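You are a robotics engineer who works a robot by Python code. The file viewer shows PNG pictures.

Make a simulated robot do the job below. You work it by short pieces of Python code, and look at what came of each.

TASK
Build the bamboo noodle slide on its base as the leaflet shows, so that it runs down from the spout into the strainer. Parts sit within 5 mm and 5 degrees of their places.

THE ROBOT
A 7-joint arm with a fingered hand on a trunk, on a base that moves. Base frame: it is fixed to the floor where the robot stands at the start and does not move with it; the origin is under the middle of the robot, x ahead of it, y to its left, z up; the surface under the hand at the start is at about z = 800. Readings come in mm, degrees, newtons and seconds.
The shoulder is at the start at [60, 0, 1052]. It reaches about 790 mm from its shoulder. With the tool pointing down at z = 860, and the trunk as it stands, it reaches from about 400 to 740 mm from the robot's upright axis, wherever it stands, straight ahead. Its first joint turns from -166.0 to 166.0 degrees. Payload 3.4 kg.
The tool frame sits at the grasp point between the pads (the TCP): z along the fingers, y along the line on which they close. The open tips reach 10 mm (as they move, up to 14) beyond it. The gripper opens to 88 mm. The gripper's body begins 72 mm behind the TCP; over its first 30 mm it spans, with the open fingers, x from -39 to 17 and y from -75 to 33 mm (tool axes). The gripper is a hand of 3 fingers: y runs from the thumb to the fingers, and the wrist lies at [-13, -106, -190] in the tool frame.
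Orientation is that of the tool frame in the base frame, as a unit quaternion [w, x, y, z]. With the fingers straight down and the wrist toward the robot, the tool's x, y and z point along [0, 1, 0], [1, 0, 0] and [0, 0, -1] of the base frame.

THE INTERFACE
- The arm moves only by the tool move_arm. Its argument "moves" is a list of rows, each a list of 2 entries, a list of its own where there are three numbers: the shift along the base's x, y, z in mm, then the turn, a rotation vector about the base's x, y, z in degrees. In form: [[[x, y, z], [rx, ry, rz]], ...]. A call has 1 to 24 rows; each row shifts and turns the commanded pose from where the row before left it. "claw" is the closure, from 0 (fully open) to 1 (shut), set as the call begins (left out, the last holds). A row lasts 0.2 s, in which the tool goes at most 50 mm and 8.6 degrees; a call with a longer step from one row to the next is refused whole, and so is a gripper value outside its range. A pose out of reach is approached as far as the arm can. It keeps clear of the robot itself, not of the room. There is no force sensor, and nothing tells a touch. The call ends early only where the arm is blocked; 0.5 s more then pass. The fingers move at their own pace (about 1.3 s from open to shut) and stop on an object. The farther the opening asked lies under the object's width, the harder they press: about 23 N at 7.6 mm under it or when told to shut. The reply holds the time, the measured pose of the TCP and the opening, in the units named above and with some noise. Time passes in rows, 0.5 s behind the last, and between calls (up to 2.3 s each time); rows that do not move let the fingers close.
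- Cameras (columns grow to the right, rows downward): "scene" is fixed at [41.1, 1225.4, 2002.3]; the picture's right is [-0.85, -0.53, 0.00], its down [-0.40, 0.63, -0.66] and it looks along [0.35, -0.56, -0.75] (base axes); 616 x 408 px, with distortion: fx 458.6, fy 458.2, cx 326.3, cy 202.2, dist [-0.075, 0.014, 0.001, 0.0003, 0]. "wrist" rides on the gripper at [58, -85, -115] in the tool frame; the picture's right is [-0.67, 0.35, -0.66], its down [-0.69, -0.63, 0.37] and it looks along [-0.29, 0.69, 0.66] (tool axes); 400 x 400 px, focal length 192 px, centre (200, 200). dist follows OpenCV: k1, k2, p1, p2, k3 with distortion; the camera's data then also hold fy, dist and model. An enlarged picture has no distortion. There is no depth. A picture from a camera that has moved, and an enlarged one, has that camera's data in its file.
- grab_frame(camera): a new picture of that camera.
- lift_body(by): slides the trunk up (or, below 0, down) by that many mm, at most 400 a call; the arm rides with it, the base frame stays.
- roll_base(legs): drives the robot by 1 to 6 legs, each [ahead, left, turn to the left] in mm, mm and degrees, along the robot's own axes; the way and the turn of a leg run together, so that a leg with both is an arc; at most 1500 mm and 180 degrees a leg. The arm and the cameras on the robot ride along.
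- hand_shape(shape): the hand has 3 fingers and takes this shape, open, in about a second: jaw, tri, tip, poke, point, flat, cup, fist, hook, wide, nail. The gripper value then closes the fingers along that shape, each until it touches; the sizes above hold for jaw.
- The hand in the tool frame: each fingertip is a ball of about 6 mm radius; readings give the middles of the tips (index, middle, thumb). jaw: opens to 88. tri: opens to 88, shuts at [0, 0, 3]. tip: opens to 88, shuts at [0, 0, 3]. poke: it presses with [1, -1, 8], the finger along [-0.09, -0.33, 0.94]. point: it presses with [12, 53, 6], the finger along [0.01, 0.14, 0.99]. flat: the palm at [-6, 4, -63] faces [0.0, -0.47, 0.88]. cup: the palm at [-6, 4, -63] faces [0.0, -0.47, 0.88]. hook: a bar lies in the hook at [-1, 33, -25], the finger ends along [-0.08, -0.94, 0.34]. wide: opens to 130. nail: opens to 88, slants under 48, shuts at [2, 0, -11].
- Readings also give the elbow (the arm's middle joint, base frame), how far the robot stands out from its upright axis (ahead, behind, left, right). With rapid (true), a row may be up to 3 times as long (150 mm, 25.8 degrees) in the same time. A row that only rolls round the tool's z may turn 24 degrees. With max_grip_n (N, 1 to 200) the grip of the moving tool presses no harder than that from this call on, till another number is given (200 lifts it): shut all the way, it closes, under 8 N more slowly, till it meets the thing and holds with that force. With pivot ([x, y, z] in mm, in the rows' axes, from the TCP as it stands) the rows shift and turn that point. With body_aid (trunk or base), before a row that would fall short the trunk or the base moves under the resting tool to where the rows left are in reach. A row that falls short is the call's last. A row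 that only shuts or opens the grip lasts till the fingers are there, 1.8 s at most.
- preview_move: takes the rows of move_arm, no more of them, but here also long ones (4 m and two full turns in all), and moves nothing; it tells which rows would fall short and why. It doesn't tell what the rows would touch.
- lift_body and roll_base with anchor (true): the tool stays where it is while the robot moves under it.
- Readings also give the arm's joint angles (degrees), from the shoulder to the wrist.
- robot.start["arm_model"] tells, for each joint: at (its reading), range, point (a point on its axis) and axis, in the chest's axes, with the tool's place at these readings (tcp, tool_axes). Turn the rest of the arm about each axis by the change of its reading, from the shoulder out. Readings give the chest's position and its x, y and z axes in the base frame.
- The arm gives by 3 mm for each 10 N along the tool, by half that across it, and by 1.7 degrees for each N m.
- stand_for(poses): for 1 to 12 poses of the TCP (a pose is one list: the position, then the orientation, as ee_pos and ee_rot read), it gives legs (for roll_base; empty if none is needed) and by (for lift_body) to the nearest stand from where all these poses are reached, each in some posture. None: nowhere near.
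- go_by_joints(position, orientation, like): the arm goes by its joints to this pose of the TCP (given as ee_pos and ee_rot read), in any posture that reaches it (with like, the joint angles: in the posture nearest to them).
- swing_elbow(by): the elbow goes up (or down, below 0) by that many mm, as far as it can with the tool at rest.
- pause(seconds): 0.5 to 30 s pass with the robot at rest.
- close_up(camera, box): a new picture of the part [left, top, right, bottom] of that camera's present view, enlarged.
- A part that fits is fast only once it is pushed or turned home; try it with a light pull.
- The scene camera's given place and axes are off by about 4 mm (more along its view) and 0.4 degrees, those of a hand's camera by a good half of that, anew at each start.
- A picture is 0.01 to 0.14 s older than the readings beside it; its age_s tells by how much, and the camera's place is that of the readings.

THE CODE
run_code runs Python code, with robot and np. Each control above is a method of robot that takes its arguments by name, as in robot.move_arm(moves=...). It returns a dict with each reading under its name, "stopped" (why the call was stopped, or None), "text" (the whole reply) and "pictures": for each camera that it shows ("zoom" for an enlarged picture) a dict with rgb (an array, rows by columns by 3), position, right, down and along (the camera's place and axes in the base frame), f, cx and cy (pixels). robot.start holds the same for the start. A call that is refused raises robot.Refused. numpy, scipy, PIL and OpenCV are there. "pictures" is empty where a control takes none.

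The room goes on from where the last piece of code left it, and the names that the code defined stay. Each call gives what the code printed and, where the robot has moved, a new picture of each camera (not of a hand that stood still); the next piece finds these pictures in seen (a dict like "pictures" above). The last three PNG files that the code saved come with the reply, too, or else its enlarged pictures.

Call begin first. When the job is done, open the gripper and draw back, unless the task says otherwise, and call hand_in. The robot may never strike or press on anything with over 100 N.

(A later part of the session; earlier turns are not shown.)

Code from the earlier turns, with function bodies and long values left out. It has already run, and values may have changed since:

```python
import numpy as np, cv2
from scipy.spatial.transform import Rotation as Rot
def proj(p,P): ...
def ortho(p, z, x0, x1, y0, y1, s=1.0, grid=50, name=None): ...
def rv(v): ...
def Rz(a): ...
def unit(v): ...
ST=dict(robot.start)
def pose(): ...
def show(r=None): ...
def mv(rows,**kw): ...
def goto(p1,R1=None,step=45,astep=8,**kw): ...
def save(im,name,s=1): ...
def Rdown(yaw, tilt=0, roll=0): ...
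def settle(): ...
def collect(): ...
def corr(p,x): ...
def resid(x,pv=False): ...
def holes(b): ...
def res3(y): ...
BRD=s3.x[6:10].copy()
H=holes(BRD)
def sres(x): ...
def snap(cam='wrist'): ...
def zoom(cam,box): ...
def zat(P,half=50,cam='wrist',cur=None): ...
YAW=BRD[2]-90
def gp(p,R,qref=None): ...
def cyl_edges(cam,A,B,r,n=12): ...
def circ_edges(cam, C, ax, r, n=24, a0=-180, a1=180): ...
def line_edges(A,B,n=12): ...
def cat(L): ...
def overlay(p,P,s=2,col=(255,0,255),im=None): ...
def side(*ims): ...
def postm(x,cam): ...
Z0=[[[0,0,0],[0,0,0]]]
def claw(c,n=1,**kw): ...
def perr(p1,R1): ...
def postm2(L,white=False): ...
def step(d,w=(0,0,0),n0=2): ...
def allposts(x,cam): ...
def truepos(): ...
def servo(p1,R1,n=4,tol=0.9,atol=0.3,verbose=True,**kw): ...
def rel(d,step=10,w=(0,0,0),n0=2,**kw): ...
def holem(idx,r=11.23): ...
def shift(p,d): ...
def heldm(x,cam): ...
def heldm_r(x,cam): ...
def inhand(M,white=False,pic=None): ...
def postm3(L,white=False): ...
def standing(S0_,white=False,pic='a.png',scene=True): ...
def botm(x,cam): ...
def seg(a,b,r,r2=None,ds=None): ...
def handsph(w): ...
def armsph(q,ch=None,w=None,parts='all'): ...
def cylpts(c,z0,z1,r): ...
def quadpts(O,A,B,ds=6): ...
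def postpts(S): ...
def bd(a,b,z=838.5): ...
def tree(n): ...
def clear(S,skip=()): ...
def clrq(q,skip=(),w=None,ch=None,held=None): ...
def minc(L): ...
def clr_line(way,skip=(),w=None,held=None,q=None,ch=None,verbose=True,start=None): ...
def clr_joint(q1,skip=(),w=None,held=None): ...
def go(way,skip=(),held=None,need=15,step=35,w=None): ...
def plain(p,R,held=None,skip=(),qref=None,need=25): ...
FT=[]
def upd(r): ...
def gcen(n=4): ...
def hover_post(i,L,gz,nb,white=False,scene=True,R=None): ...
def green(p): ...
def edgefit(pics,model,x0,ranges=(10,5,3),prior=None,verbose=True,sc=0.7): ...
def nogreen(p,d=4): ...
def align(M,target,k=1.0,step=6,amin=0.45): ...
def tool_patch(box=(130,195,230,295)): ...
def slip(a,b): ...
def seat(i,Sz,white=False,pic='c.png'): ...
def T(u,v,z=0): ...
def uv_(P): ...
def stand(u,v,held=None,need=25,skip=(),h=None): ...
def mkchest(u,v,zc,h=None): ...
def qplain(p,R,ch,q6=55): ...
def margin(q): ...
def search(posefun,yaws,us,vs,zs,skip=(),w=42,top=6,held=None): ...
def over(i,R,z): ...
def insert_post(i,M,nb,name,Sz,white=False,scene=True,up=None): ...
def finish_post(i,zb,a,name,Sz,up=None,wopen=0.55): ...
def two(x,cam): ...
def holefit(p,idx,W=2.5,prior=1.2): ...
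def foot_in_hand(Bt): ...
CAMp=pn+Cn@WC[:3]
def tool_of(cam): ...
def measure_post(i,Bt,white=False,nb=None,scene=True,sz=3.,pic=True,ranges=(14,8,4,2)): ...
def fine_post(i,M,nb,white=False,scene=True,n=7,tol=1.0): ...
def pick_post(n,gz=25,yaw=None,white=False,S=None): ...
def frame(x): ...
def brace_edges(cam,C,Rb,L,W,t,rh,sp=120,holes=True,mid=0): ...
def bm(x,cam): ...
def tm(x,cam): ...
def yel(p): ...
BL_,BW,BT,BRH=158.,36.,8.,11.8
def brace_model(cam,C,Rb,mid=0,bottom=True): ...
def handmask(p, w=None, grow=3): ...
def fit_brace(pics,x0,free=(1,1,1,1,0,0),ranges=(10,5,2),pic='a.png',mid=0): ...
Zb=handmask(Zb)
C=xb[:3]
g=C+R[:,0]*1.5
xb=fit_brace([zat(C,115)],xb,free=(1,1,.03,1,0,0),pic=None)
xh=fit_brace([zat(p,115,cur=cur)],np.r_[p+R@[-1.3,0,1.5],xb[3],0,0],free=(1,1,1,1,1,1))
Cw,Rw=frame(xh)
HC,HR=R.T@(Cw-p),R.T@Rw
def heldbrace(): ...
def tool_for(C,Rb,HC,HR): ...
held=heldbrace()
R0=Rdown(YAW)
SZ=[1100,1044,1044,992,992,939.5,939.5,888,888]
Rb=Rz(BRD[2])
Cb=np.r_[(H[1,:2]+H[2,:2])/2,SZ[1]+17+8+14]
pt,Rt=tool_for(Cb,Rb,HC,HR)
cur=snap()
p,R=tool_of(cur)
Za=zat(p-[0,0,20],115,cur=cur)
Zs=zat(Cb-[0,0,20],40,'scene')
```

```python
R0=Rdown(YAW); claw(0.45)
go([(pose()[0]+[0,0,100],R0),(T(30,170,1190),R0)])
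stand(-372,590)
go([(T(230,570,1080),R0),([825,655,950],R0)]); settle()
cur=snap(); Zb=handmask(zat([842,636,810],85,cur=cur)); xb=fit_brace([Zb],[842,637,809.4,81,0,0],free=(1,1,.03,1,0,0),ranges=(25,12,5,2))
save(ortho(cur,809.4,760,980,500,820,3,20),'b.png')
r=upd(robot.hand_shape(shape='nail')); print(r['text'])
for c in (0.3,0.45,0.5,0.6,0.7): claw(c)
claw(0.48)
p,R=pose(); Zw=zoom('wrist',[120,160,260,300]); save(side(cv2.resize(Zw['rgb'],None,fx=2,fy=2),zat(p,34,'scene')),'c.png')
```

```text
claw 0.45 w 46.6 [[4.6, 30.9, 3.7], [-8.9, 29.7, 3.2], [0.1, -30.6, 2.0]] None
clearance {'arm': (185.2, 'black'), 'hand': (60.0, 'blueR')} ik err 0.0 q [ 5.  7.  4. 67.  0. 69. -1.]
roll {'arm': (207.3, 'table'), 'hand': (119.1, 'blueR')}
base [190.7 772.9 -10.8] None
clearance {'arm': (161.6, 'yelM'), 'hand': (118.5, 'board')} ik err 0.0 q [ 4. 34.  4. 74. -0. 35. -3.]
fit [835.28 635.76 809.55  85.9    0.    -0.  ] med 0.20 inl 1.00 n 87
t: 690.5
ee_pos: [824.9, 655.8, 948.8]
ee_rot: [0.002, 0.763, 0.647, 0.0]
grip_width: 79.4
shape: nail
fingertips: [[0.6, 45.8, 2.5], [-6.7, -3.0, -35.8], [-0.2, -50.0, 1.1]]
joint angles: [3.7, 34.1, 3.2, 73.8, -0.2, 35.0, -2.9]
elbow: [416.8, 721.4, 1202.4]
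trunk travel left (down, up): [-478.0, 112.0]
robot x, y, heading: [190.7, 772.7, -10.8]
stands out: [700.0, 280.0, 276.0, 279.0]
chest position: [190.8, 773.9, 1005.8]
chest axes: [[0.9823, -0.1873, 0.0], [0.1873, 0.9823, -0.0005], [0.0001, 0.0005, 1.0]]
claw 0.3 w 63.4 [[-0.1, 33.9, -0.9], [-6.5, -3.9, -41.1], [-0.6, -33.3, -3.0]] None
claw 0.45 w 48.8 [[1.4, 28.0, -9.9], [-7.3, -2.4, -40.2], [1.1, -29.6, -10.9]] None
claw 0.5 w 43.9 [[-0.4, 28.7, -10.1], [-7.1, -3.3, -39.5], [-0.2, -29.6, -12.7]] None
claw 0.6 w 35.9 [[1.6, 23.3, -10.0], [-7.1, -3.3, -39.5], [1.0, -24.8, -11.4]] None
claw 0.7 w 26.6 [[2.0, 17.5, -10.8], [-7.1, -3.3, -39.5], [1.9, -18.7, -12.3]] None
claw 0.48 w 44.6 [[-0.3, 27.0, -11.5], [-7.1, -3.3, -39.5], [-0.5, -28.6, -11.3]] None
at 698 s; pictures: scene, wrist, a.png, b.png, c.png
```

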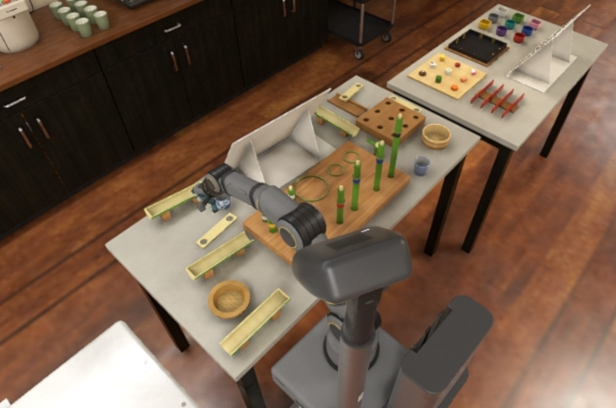

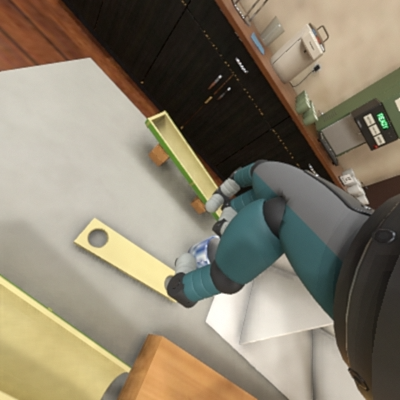

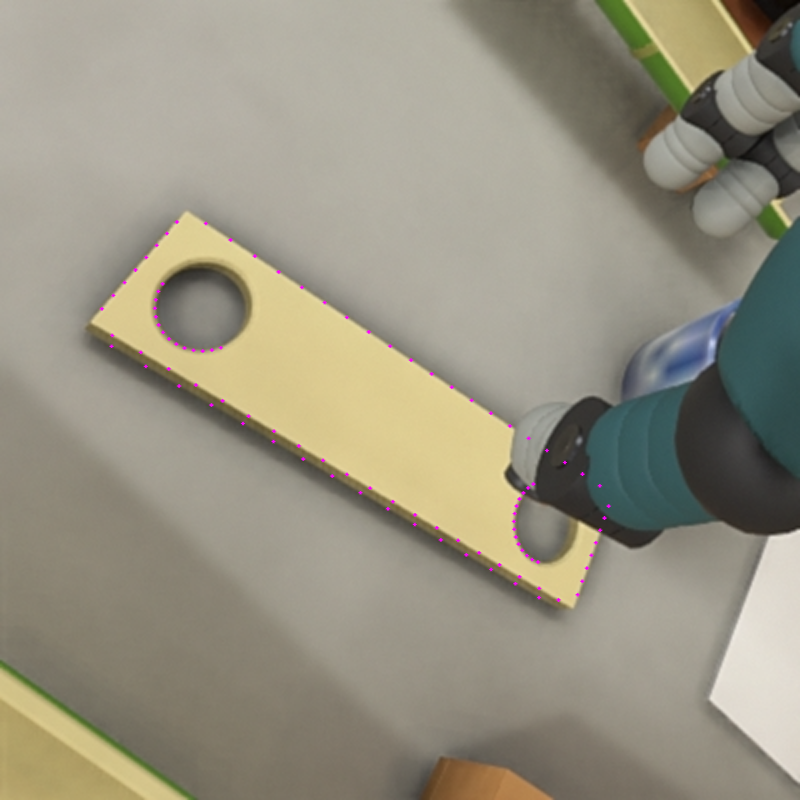

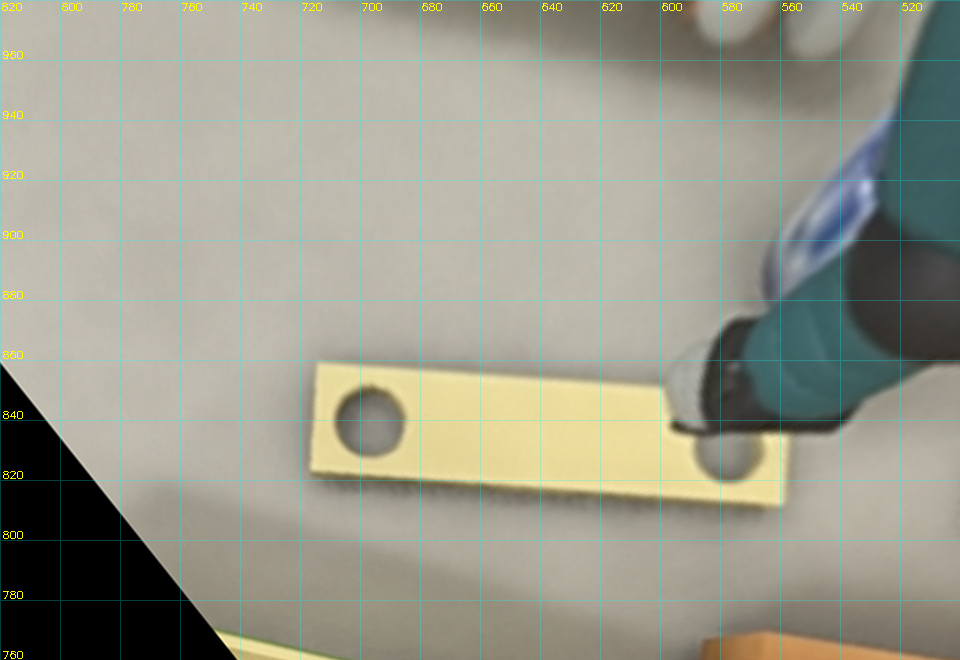

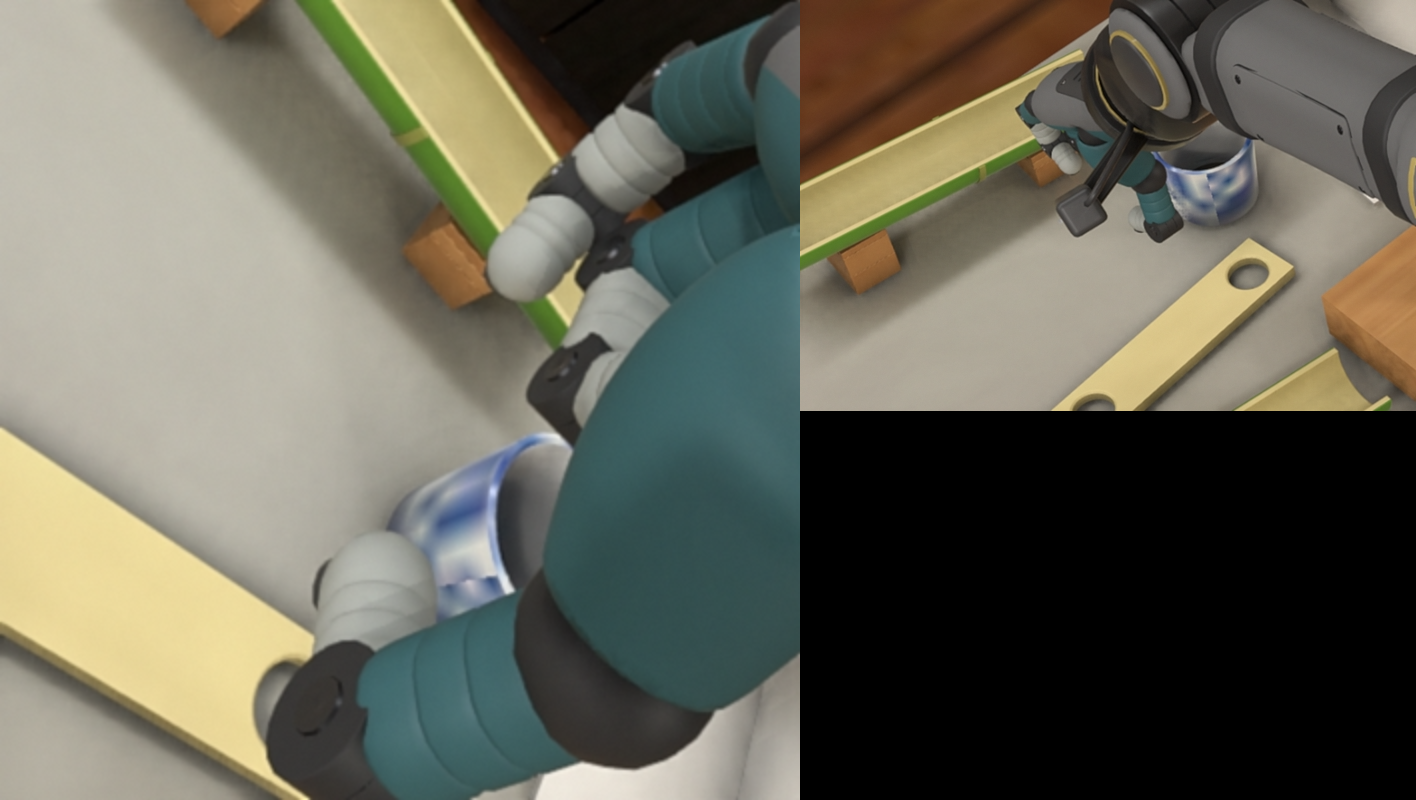

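```python
claw(0.46)
C=xb[:3]; R=Rdown(xb[3]-90); g=C-R[:,0]*0.7+R[:,1]*0.7
go([([g[0],g[1],860],R)]); servo([g[0],g[1],812],R,step=10,tol=1.2); settle()
def brace_rel(pic=None,free=(1,1,1,1,0,0)):
    global xb
    cur=snap(); p,R=tool_of(cur); xb=fit_brace([zat(xb[:3],115,cur=cur)],xb,free=free,pic=pic,ranges=(6,3,2)); Cw,Rw=frame(xb)
    c=R.T@(Cw-p); a=R.T@Rw[:,0]; print('  in tool',c.round(2),'yaw %.1f pitch %.1f'%(np.degrees(np.arctan(a[1]/a[0])),np.degrees(np.arcsin(a[2]))),'read z',pose()[0][2],'w',ST['grip_width'],FT[-1][[0,2]].tolist()); return c
c=brace_rel('a.png')
for k in range(7):
    rel([0,0,-3 if k<3 else -2],1.5); settle(); c=brace_rel('a.png')
    if c[2]<-12.5: break
```

```text
claw 0.46 w 47.0 [[-1.1, 29.9, -11.5], [-7.1, -3.3, -39.5], [-0.1, -29.9, -10.4]] None
clearance {'arm': (74.6, 'yelM'), 'hand': (44.3, 'board')} ik err 0.0 q [ 11.  45.  10.  74.   2.  25. -15.]
servo err [-0.77  1.11 -0.1 ] [0.25 0.07 0.36]
fit [834.21 635.04 810.23  85.79   0.    -0.  ] med 0.23 inl 0.97 n 67
  in tool [ 1.08 -2.67  1.7 ] yaw -0.3 pitch -0.2 read z 812.0 w 47.2 [[-1.1, 29.9, -11.5], [-0.1, -29.9, -10.4]]
fit [834.16 636.29 810.34  85.8    0.    -0.  ] med 0.11 inl 0.97 n 66
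  in tool [ 1.53 -3.32 -1.03] yaw -0.3 pitch -0.1 read z 809.0 w 47.2 [[-1.1, 29.9, -11.5], [-0.1, -29.9, -10.4]]
fit [833.97 635.55 810.07  85.86   0.    -0.  ] med 0.19 inl 0.98 n 64
  in tool [ 1.36 -2.88 -4.13] yaw -0.3 pitch -0.2 read z 806.1 w 47.2 [[-1.1, 29.9, -11.5], [-0.1, -29.9, -10.4]]
fit [834.14 635.34 810.2   85.84   0.     0.  ] med 0.21 inl 0.98 n 64
  in tool [ 0.88 -2.49 -6.64] yaw -0.3 pitch -0.3 read z 804.6 w 47.2 [[-1.1, 29.9, -11.5], [-0.1, -29.9, -10.4]]
fit [833.85 635.27 810.52  85.9    0.     0.  ] med 0.24 inl 0.98 n 63
  in tool [ 1.84 -2.34 -8.9 ] yaw -0.3 pitch -0.2 read z 802.8 w 47.2 [[-1.1, 29.9, -11.5], [-0.1, -29.9, -10.4]]
fit [833.84 635.94 809.95  85.92   0.     0.  ] med 0.23 inl 0.97 n 63
  in tool [  1.21  -2.6  -11.1 ] yaw -0.4 pitch -0.2 read z 799.3 w 47.2 [[-1.1, 29.9, -11.5], [-0.1, -29.9, -10.4]]
fit [833.93 635.28 810.36  85.96   0.     0.  ] med 0.22 inl 0.97 n 64
  in tool [  1.37  -2.54 -13.56] yaw -0.3 pitch -0.2 read z 795.9 w 47.2 [[-1.1, 29.9, -11.5], [-0.1, -29.9, -10.4]]
at 712 s; pictures: scene, wrist, a.png
```

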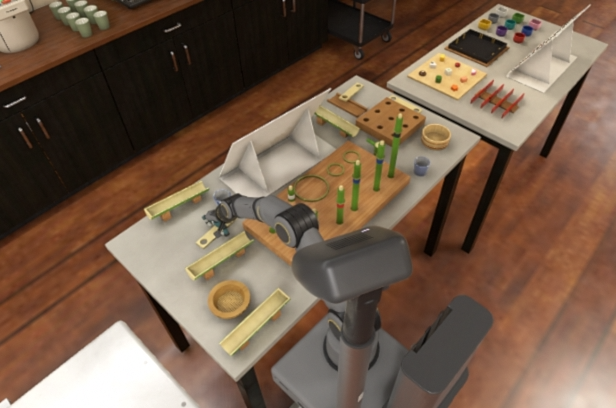

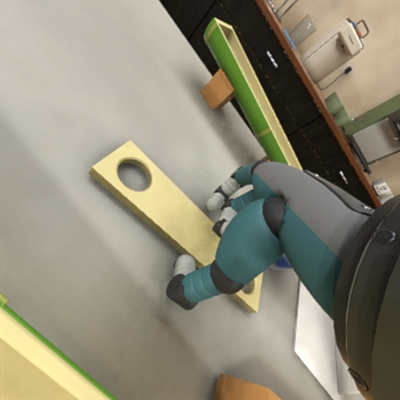

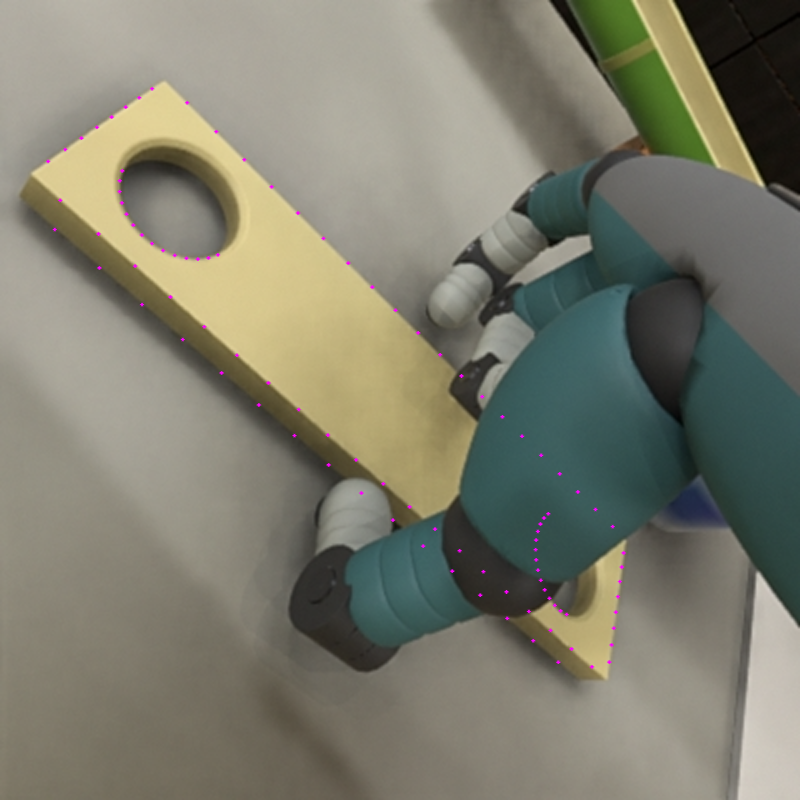

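```python
p,R=pose(); rel(R@[0.7,-2,2],1.5); settle(); c=brace_rel()
claw(1.0,2,max_grip_n=5); c=brace_rel(free=(1,1,1,1,1,1))
rel([0,0,10],3); settle(); xb[2]+=9; c=brace_rel('a.png',free=(1,1,1,1,1,1))
upd(robot.pause(seconds=6)); c=brace_rel('a.png',free=(1,1,1,1,1,1))
save(zat(pose()[0],34,'scene'),'b.png',2)
```

```text
fit [833.57 636.15 810.72  85.77   0.     0.  ] med 0.23 inl 0.98 n 63
  in tool [  1.05  -0.97 -13.99] yaw -0.3 pitch -0.2 read z 795.9 w 47.5 [[-1.1, 29.9, -11.5], [-0.1, -29.9, -10.4]]
claw 1.0 w 31.6 [[0.9, 20.4, -11.3], [-7.4, -3.4, -44.2], [0.6, -22.6, -10.9]] None
fit [833.95 637.31 810.21  85.36   0.38  -0.02] med 0.21 inl 0.98 n 62
  in tool [  2.02  -0.18 -14.56] yaw 0.2 pitch 0.2 read z 795.3 w 31.6 [[0.9, 20.4, -11.3], [0.6, -22.6, -10.9]]
fit [834.36 636.62 818.83  85.81   1.33   0.31] med 0.04 inl 1.00 n 61
  in tool [  1.83   0.18 -14.36] yaw -0.3 pitch 1.0 read z 805.6 w 31.0 [[0.9, 21.4, -9.8], [1.2, -22.5, -11.4]]
fit [833.96 637.05 818.43  84.35   0.66  -1.  ] med 0.12 inl 1.00 n 62
  in tool [  2.32  -0.26 -14.06] yaw 1.1 pitch 0.4 read z 805.5 w 30.7 [[0.7, 20.9, -10.8], [2.0, -23.1, -11.0]]
at 723 s; pictures: scene, wrist, a.png, b.png
```

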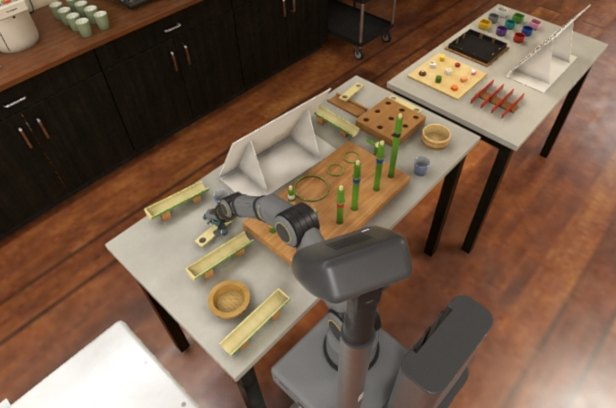

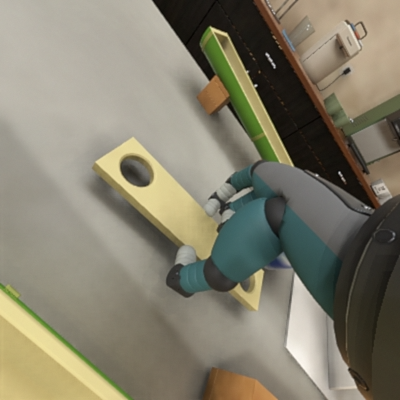

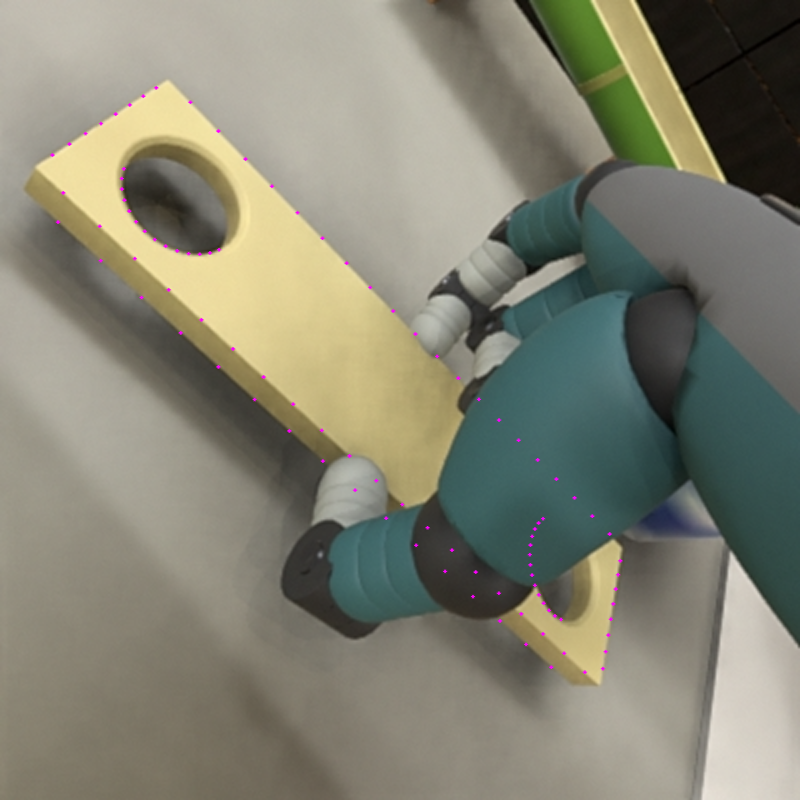

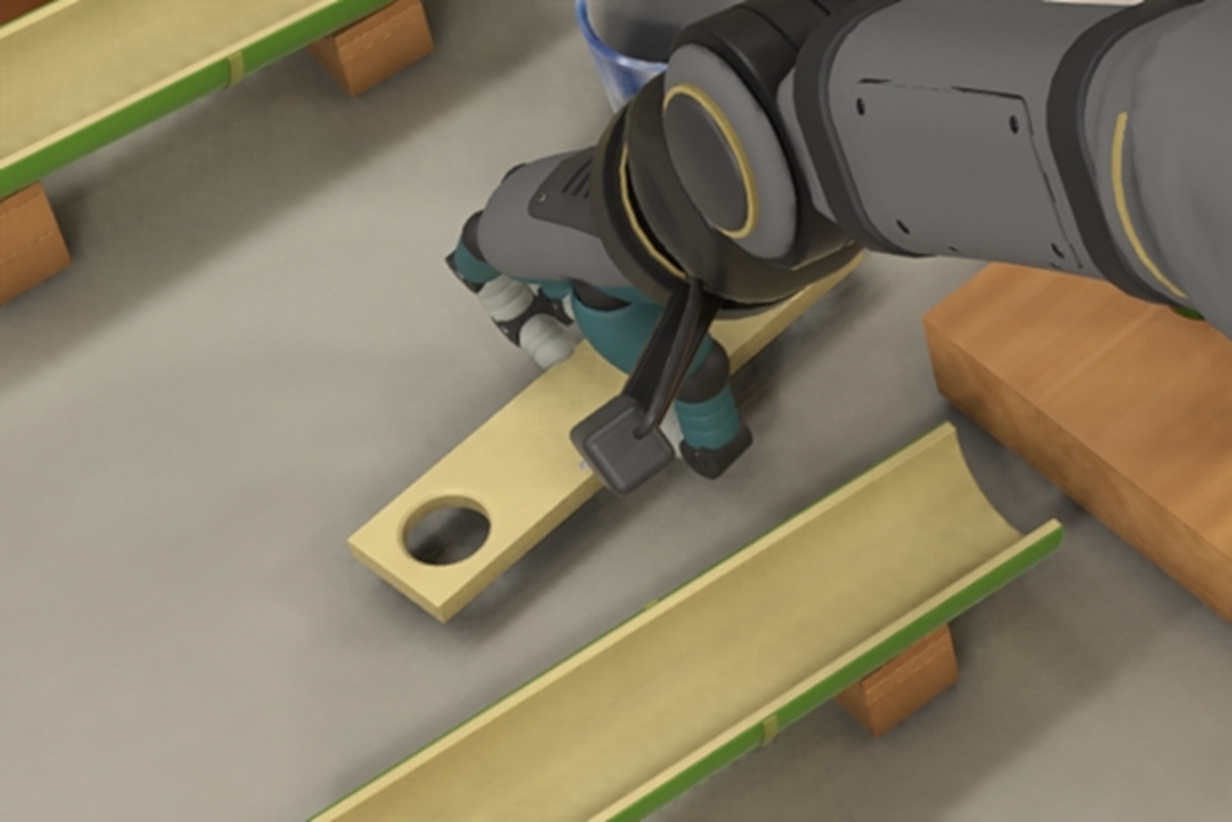

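```python
for k in range(2):
    upd(robot.pause(seconds=10)); c=brace_rel(free=(1,1,1,1,1,1))
mv([[[0,20,0],[0,0,0]],[[0,-20,0],[0,0,0]],[[-15,0,0],[0,0,0]],[[15,0,0],[0,0,0]],[[0,0,12],[0,0,0]],[[0,0,-12],[0,0,0]]]+Z0*2); settle()
c=brace_rel('a.png',free=(1,1,1,1,1,1))
```

```text
fit [834.74 636.57 818.76  84.82   1.01   0.51] med 0.05 inl 1.00 n 63
  in tool [  1.91   0.56 -14.38] yaw 0.7 pitch 0.7 read z 805.5 w 31.3 [[1.8, 20.6, -9.7], [1.3, -23.2, -11.8]]
fit [834.05 636.38 818.26  86.37   1.36  -0.23] med 0.09 inl 1.00 n 61
  in tool [  1.66  -0.11 -13.88] yaw -0.9 pitch 1.1 read z 805.5 w 30.4 [[1.8, 20.6, -9.7], [1.1, -23.1, -11.3]]
fit [833.86 637.14 819.07  85.28   0.78  -0.09] med 0.07 inl 1.00 n 62
  in tool [  2.05  -0.17 -13.95] yaw 0.4 pitch 0.6 read z 805.4 w 30.5 [[1.8, 20.6, -9.7], [1.7, -22.4, -11.0]]
at 745 s; pictures: scene, wrist, a.png
```

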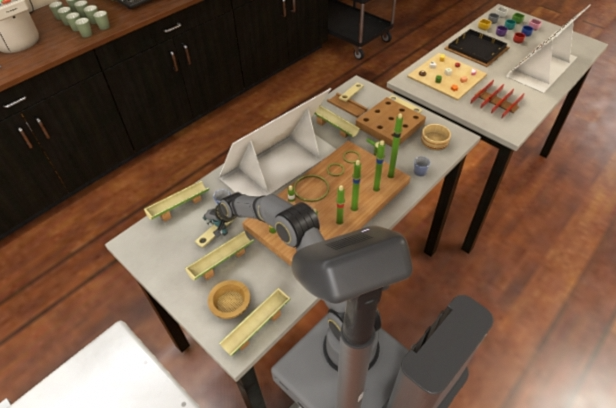

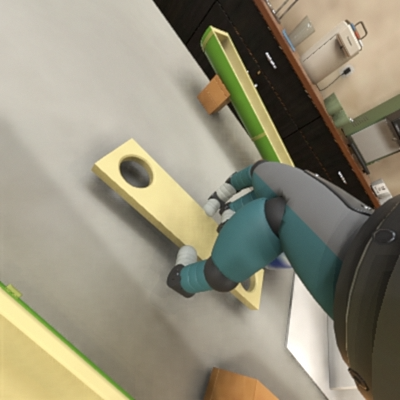

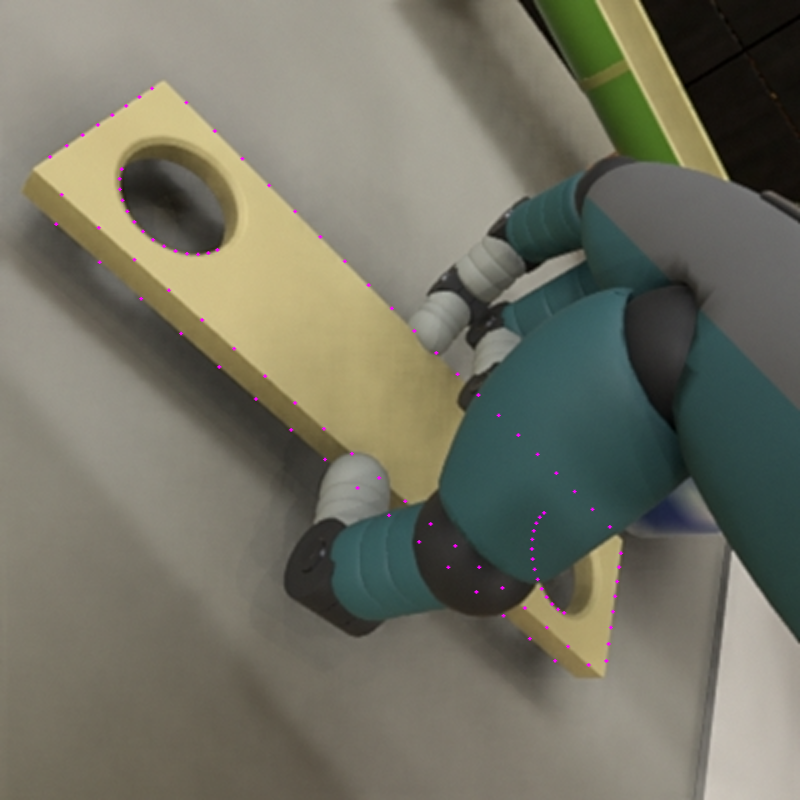

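```python
def go(way,skip=(),held=None,need=15,step=35,w=None):
    o,q,e=clr_line(way,skip,w=w,held=held)
    assert e<1.5,'reach'; assert min(v[0] for v in o.values())>need,'clearance'
    w0=ST['grip_width']
    for p1,R1 in way:
        r=goto(p1,R1,step=step,astep=min(8,step/4)); assert not r['stopped'],r['stopped']
        if held is not None: assert abs(ST['grip_width']-w0)<6,'grip changed %s'%ST['grip_width']
    return r
def inhand_brace(pic=None):
    global HC,HR
    cur=snap(); p,R=tool_of(cur); Rw=R@HR; e=Rot.from_matrix(Rw).as_euler('ZYX',degrees=True)
    zz=zat(p+R@HC,115,cur=cur)
    x=fit_brace([zz],np.r_[p+R@HC,e],free=(.3,.3,.2,.3,.3,.3),pic=pic,ranges=(7,4,2)); Cw,Rw=frame(x)
    HC,HR=R.T@(Cw-p),R.T@Rw; return cur,zz,Cw,Rw
p,R=tool_of(snap()); Cw,Rw=frame(xb); HC,HR=R.T@(Cw-p),R.T@Rw
held=heldbrace(); R0=Rdown(YAW)
rel([0,0,40],8)
go([(pose()[0]+[0,0,80],R0),(T(220,580,1050),R0),(T(150,560,1160),R0)],held=held,step=18)
stand(-490,170,held); print(ST['grip_width'])
inhand_brace(); print(HC)
Rb=Rz(BRD[2]); Cb=np.r_[(H[1,:2]+H[2,:2])/2,SZ[1]+17+8+14]
pt,Rt=tool_for(Cb,Rb,HC,HR)
go([(pt+[0,0,70],Rt),(pt,Rt)],held=held,need=8,step=15); settle(); show()
cur,Za,Cw,Rw=inhand_brace('a.png'); Zs=zat(Cb-[0,0,20],40,'scene'); save(Zs,'b.png',2)
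```

```text
clearance {'arm': (79.8, 'yelM'), 'hand': (51.4, 'board'), 'held': (49.9, 'board')} ik err 0.0 q [ 8.  3.  3. 77.  4. 63. -7.]
roll {'arm': (204.5, 'table'), 'hand': (92.4, 'blueR'), 'held': (76.9, 'black')}
base [ -3.1 386.2 -10.7] None
30.4
fit [ 498.14  271.54 1175.31   80.61    0.37    0.67] med 0.21 inl 0.98 n 62
[  1.99   -0.365 -14.121]
clearance {'arm': (157.4, 'black'), 'hand': (41.3, 'blueL'), 'held': (9.8, 'blueL')} ik err 0.0 q [  8.  -4.   2. 102.   8.  45. -11.]
t 758.5 p [ 478.   274.1 1067.9] z [-0.002  0.014 -1.   ] y [ 0.987 -0.161 -0.004] grip 30.4 q [8.6, -3.4, 1.8, 101.2, 7.9, 46.0, -11.8] stopped None
fit [ 477.59  274.49 1080.64   80.42    0.22    0.34] med 0.21 inl 0.97 n 62
at 758 s; pictures: scene, wrist, a.png, b.png
```

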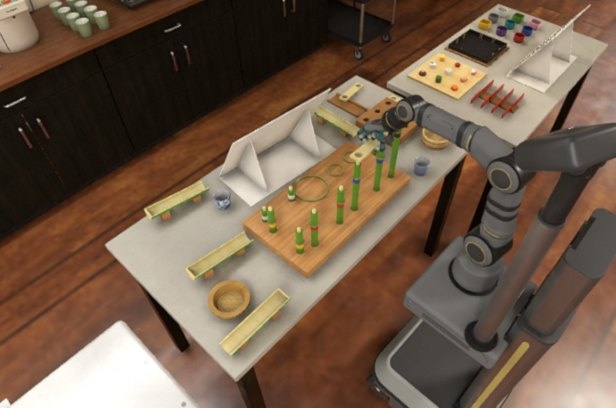

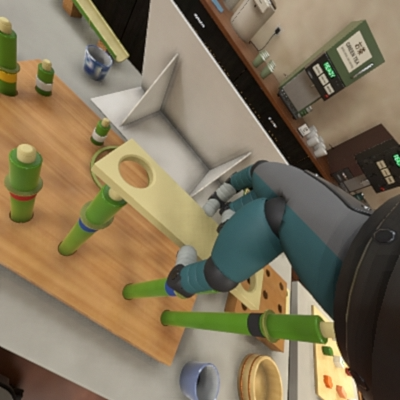

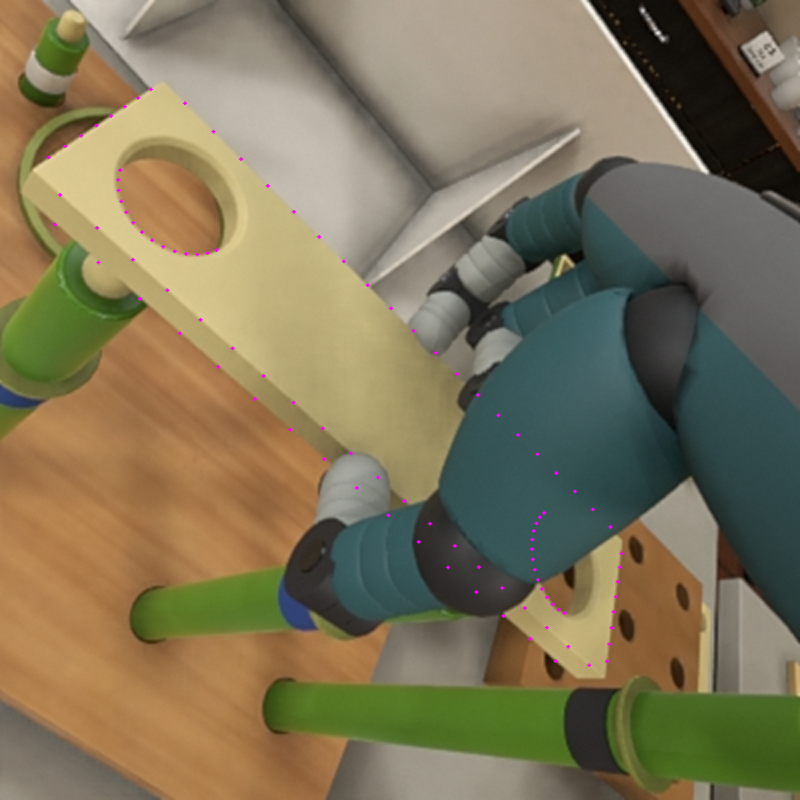

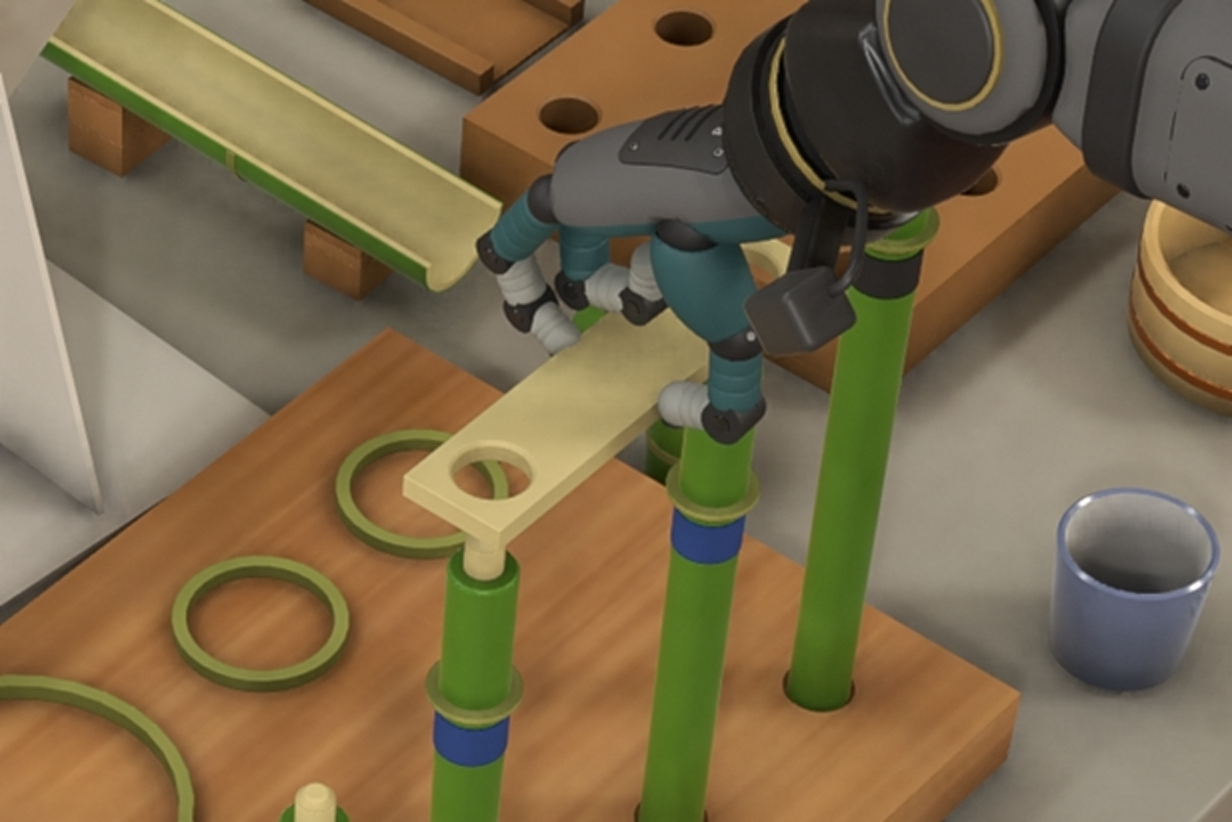

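```python
def polymask(q,P,grow=4):
    m=(q['mask'] if 'mask' in q else np.ones(q['rgb'].shape[:2],bool)).astype(np.uint8)
    uv=proj(q,P); hull=cv2.convexHull(uv.astype(np.int32)); cv2.fillConvexPoly(m,hull,0); cv2.polylines(m,[hull],True,0,2*grow)
    q=dict(q); q['mask']=m>0; return q
def boxpts(C,Rb,xs,ys,zs): return np.array([C+Rb@[a,b,c] for a in xs for b in ys for c in zs])
def posts_model(idx,zmin=0):
    def m(x,cam):
        o=[]; Z=np.array([0,0,1.])
        for i in idx:
            S=np.r_[H[i,:2],SZ[i]]+x[:3]
            if SZ[i]>900:
                o.append(cyl_edges(cam,S-Z*42,S-Z*3,10.62,10))
                if SZ[i]-78>850: o.append(cyl_edges(cam,S-Z*min(150,SZ[i]-846),S-Z*78,10.62,8))
            else: o+=[cyl_edges(cam,S-Z*16,S-Z*2,10.62,8),cyl_edges(cam,S-Z*47,S-Z*40,10.62,3)]
            o.append(circ_edges(cam,S+Z*0.2,Z,5.9,8,-70,70))
        return cat(o)
    return m
def brace_err(i,j,pic='a.png',extra=()):
    cur,Za,Cw,Rw=inhand_brace()
    Zb=zat((np.r_[H[i,:2],SZ[i]]+np.r_[H[j,:2],SZ[j]])/2-[0,0,35],120,cur=cur)
    Zb=green(polymask(handmask(Zb,50),boxpts(Cw,Rw,(-79,79),(-18,18),(0,-8))))
    m=posts_model([i,j]+list(extra)); d=edgefit([Zb],m,[0,0,0],ranges=(5,3,2),prior=[.5,.5,.2],verbose=False); q=edgefit.q
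    Cw=Cw-d; p,R=tool_of(cur); p=p-d
    hs=[Cw+Rw@[s*60,0,-8] for s in(-1,1)]
    if np.linalg.norm(hs[0][:2]-H[i,:2])>np.linalg.norm(hs[1][:2]-H[i,:2]): hs=hs[::-1]
    e=[h-np.r_[H[k,:2],SZ[k]] for h,k in zip(hs,(i,j))]
    print('  cam off',d.round(2),np.round(q,2),'hole errs',e[0].round(2),e[1].round(2),'roll %.1f'%np.degrees(np.arcsin(Rw[2,1])),'w',ST['grip_width'],'HC',HC.round(1))
    if pic: save(side(overlay(Za,brace_model(Za,Cw+d,Rw)[0]),overlay(Zb,m(d,Zb)[0])),pic)
    return dict(C=Cw,Rw=Rw,p=p,R=R,e=e,i=i,j=j)
def brace_align(B,dz,k=1.0,step=3):
    i,j=B['i'],B['j']; a=unit(np.r_[(H[j]-H[i])[:2],0]); a=a*np.sign(a@B['Rw'][:,0])
    Rt=np.stack([a,np.cross([0,0,1],a),[0,0,1]],1); w=np.degrees(Rot.from_matrix(Rt@B['Rw'].T).as_rotvec())
    w=w*np.where(abs(w)>0.7,0.7,0)
    Ct=np.r_[(H[i,:2]+H[j,:2])/2,SZ[i]+8+dz]; d=Ct-B['C']; d[:2]*=k
    d=d+rv(w)@(B['p']-B['C'])-(B['p']-B['C'])
    r=rel(d,step,w); assert not r['stopped']; settle()
B=brace_err(1,2)
brace_align(B,22); B=brace_err(1,2)
```

```text
fit [ 477.66  274.52 1080.56   80.4     0.29    0.31] med 0.07 inl 0.98 n 62
  cam off [ 0.28 -0.62 -0.07] [ 0.28  0.97 59.  ] hole errs [ 0.85 -0.77 28.94] [ 1.12 -0.81 28.32] roll 0.3 w 30.4 HC [  2.2  -0.2 -13.8]
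fit [ 474.72  276.56 1075.59   80.41    0.1     0.35] med 0.24 inl 0.98 n 62
  cam off [-0.63  0.06 -0.  ] [ 0.25  1.   43.  ] hole errs [-1.16  0.62 23.7 ] [-0.92  0.58 23.48] roll 0.4 w 30.4 HC [  2.2  -0.1 -13.8]
at 760 s; pictures: scene, wrist, a.png
```

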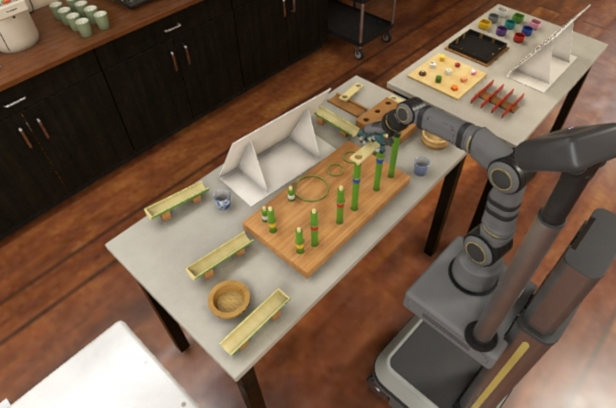

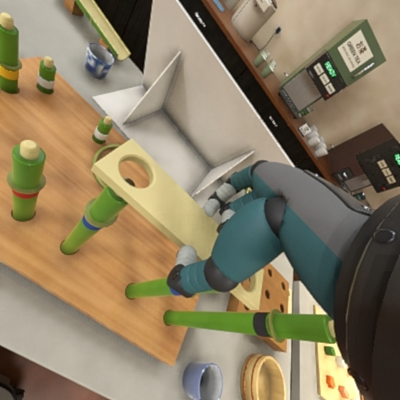

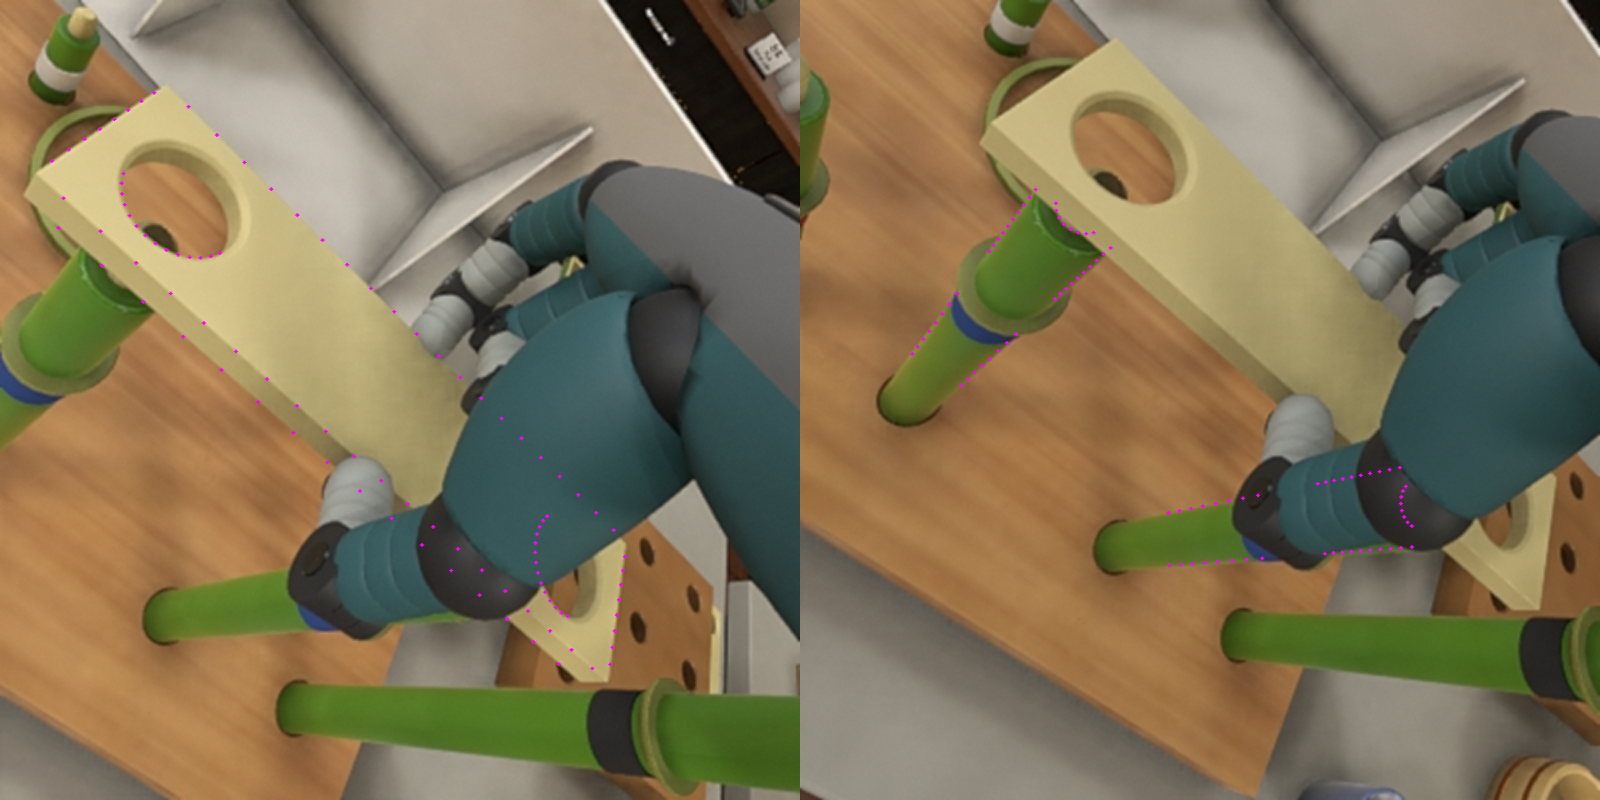

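```python
def brace_fine(B,extra=(),tol=0.9):
    for k in range(6):
        brace_align(B,4.5,0.6); B=brace_err(B['i'],B['j'],extra=extra)
        if max(np.linalg.norm(e[:2]) for e in B['e'])<tol: break
    return B
B=brace_fine(B,extra=[0])
save(zat(B['C']-[0,0,10],34,'scene'),'b.png',2)
```

```text
fit [ 476.58  274.76 1057.55   80.56   -0.16    0.12] med 0.17 inl 0.97 n 62
  cam off [-0.02 -0.06  0.  ] [ 0.23  1.   52.  ] hole errs [ 0.27 -1.05  5.38] [ 0.22 -1.04  5.72] roll 0.1 w 30.4 HC [  2.   -0.3 -14.2]
fit [ 477.9   277.1  1056.7    80.52   -0.06    0.25] med 0.18 inl 0.97 n 62
  cam off [0.98 0.98 0.  ] [ 0.25  1.   50.  ] hole errs [0.53 0.25 4.64] [0.56 0.24 4.76] roll 0.2 w 30.4 HC [  2.1  -0.3 -14.1]
at 764 s; pictures: scene, wrist, a.png, b.png
```

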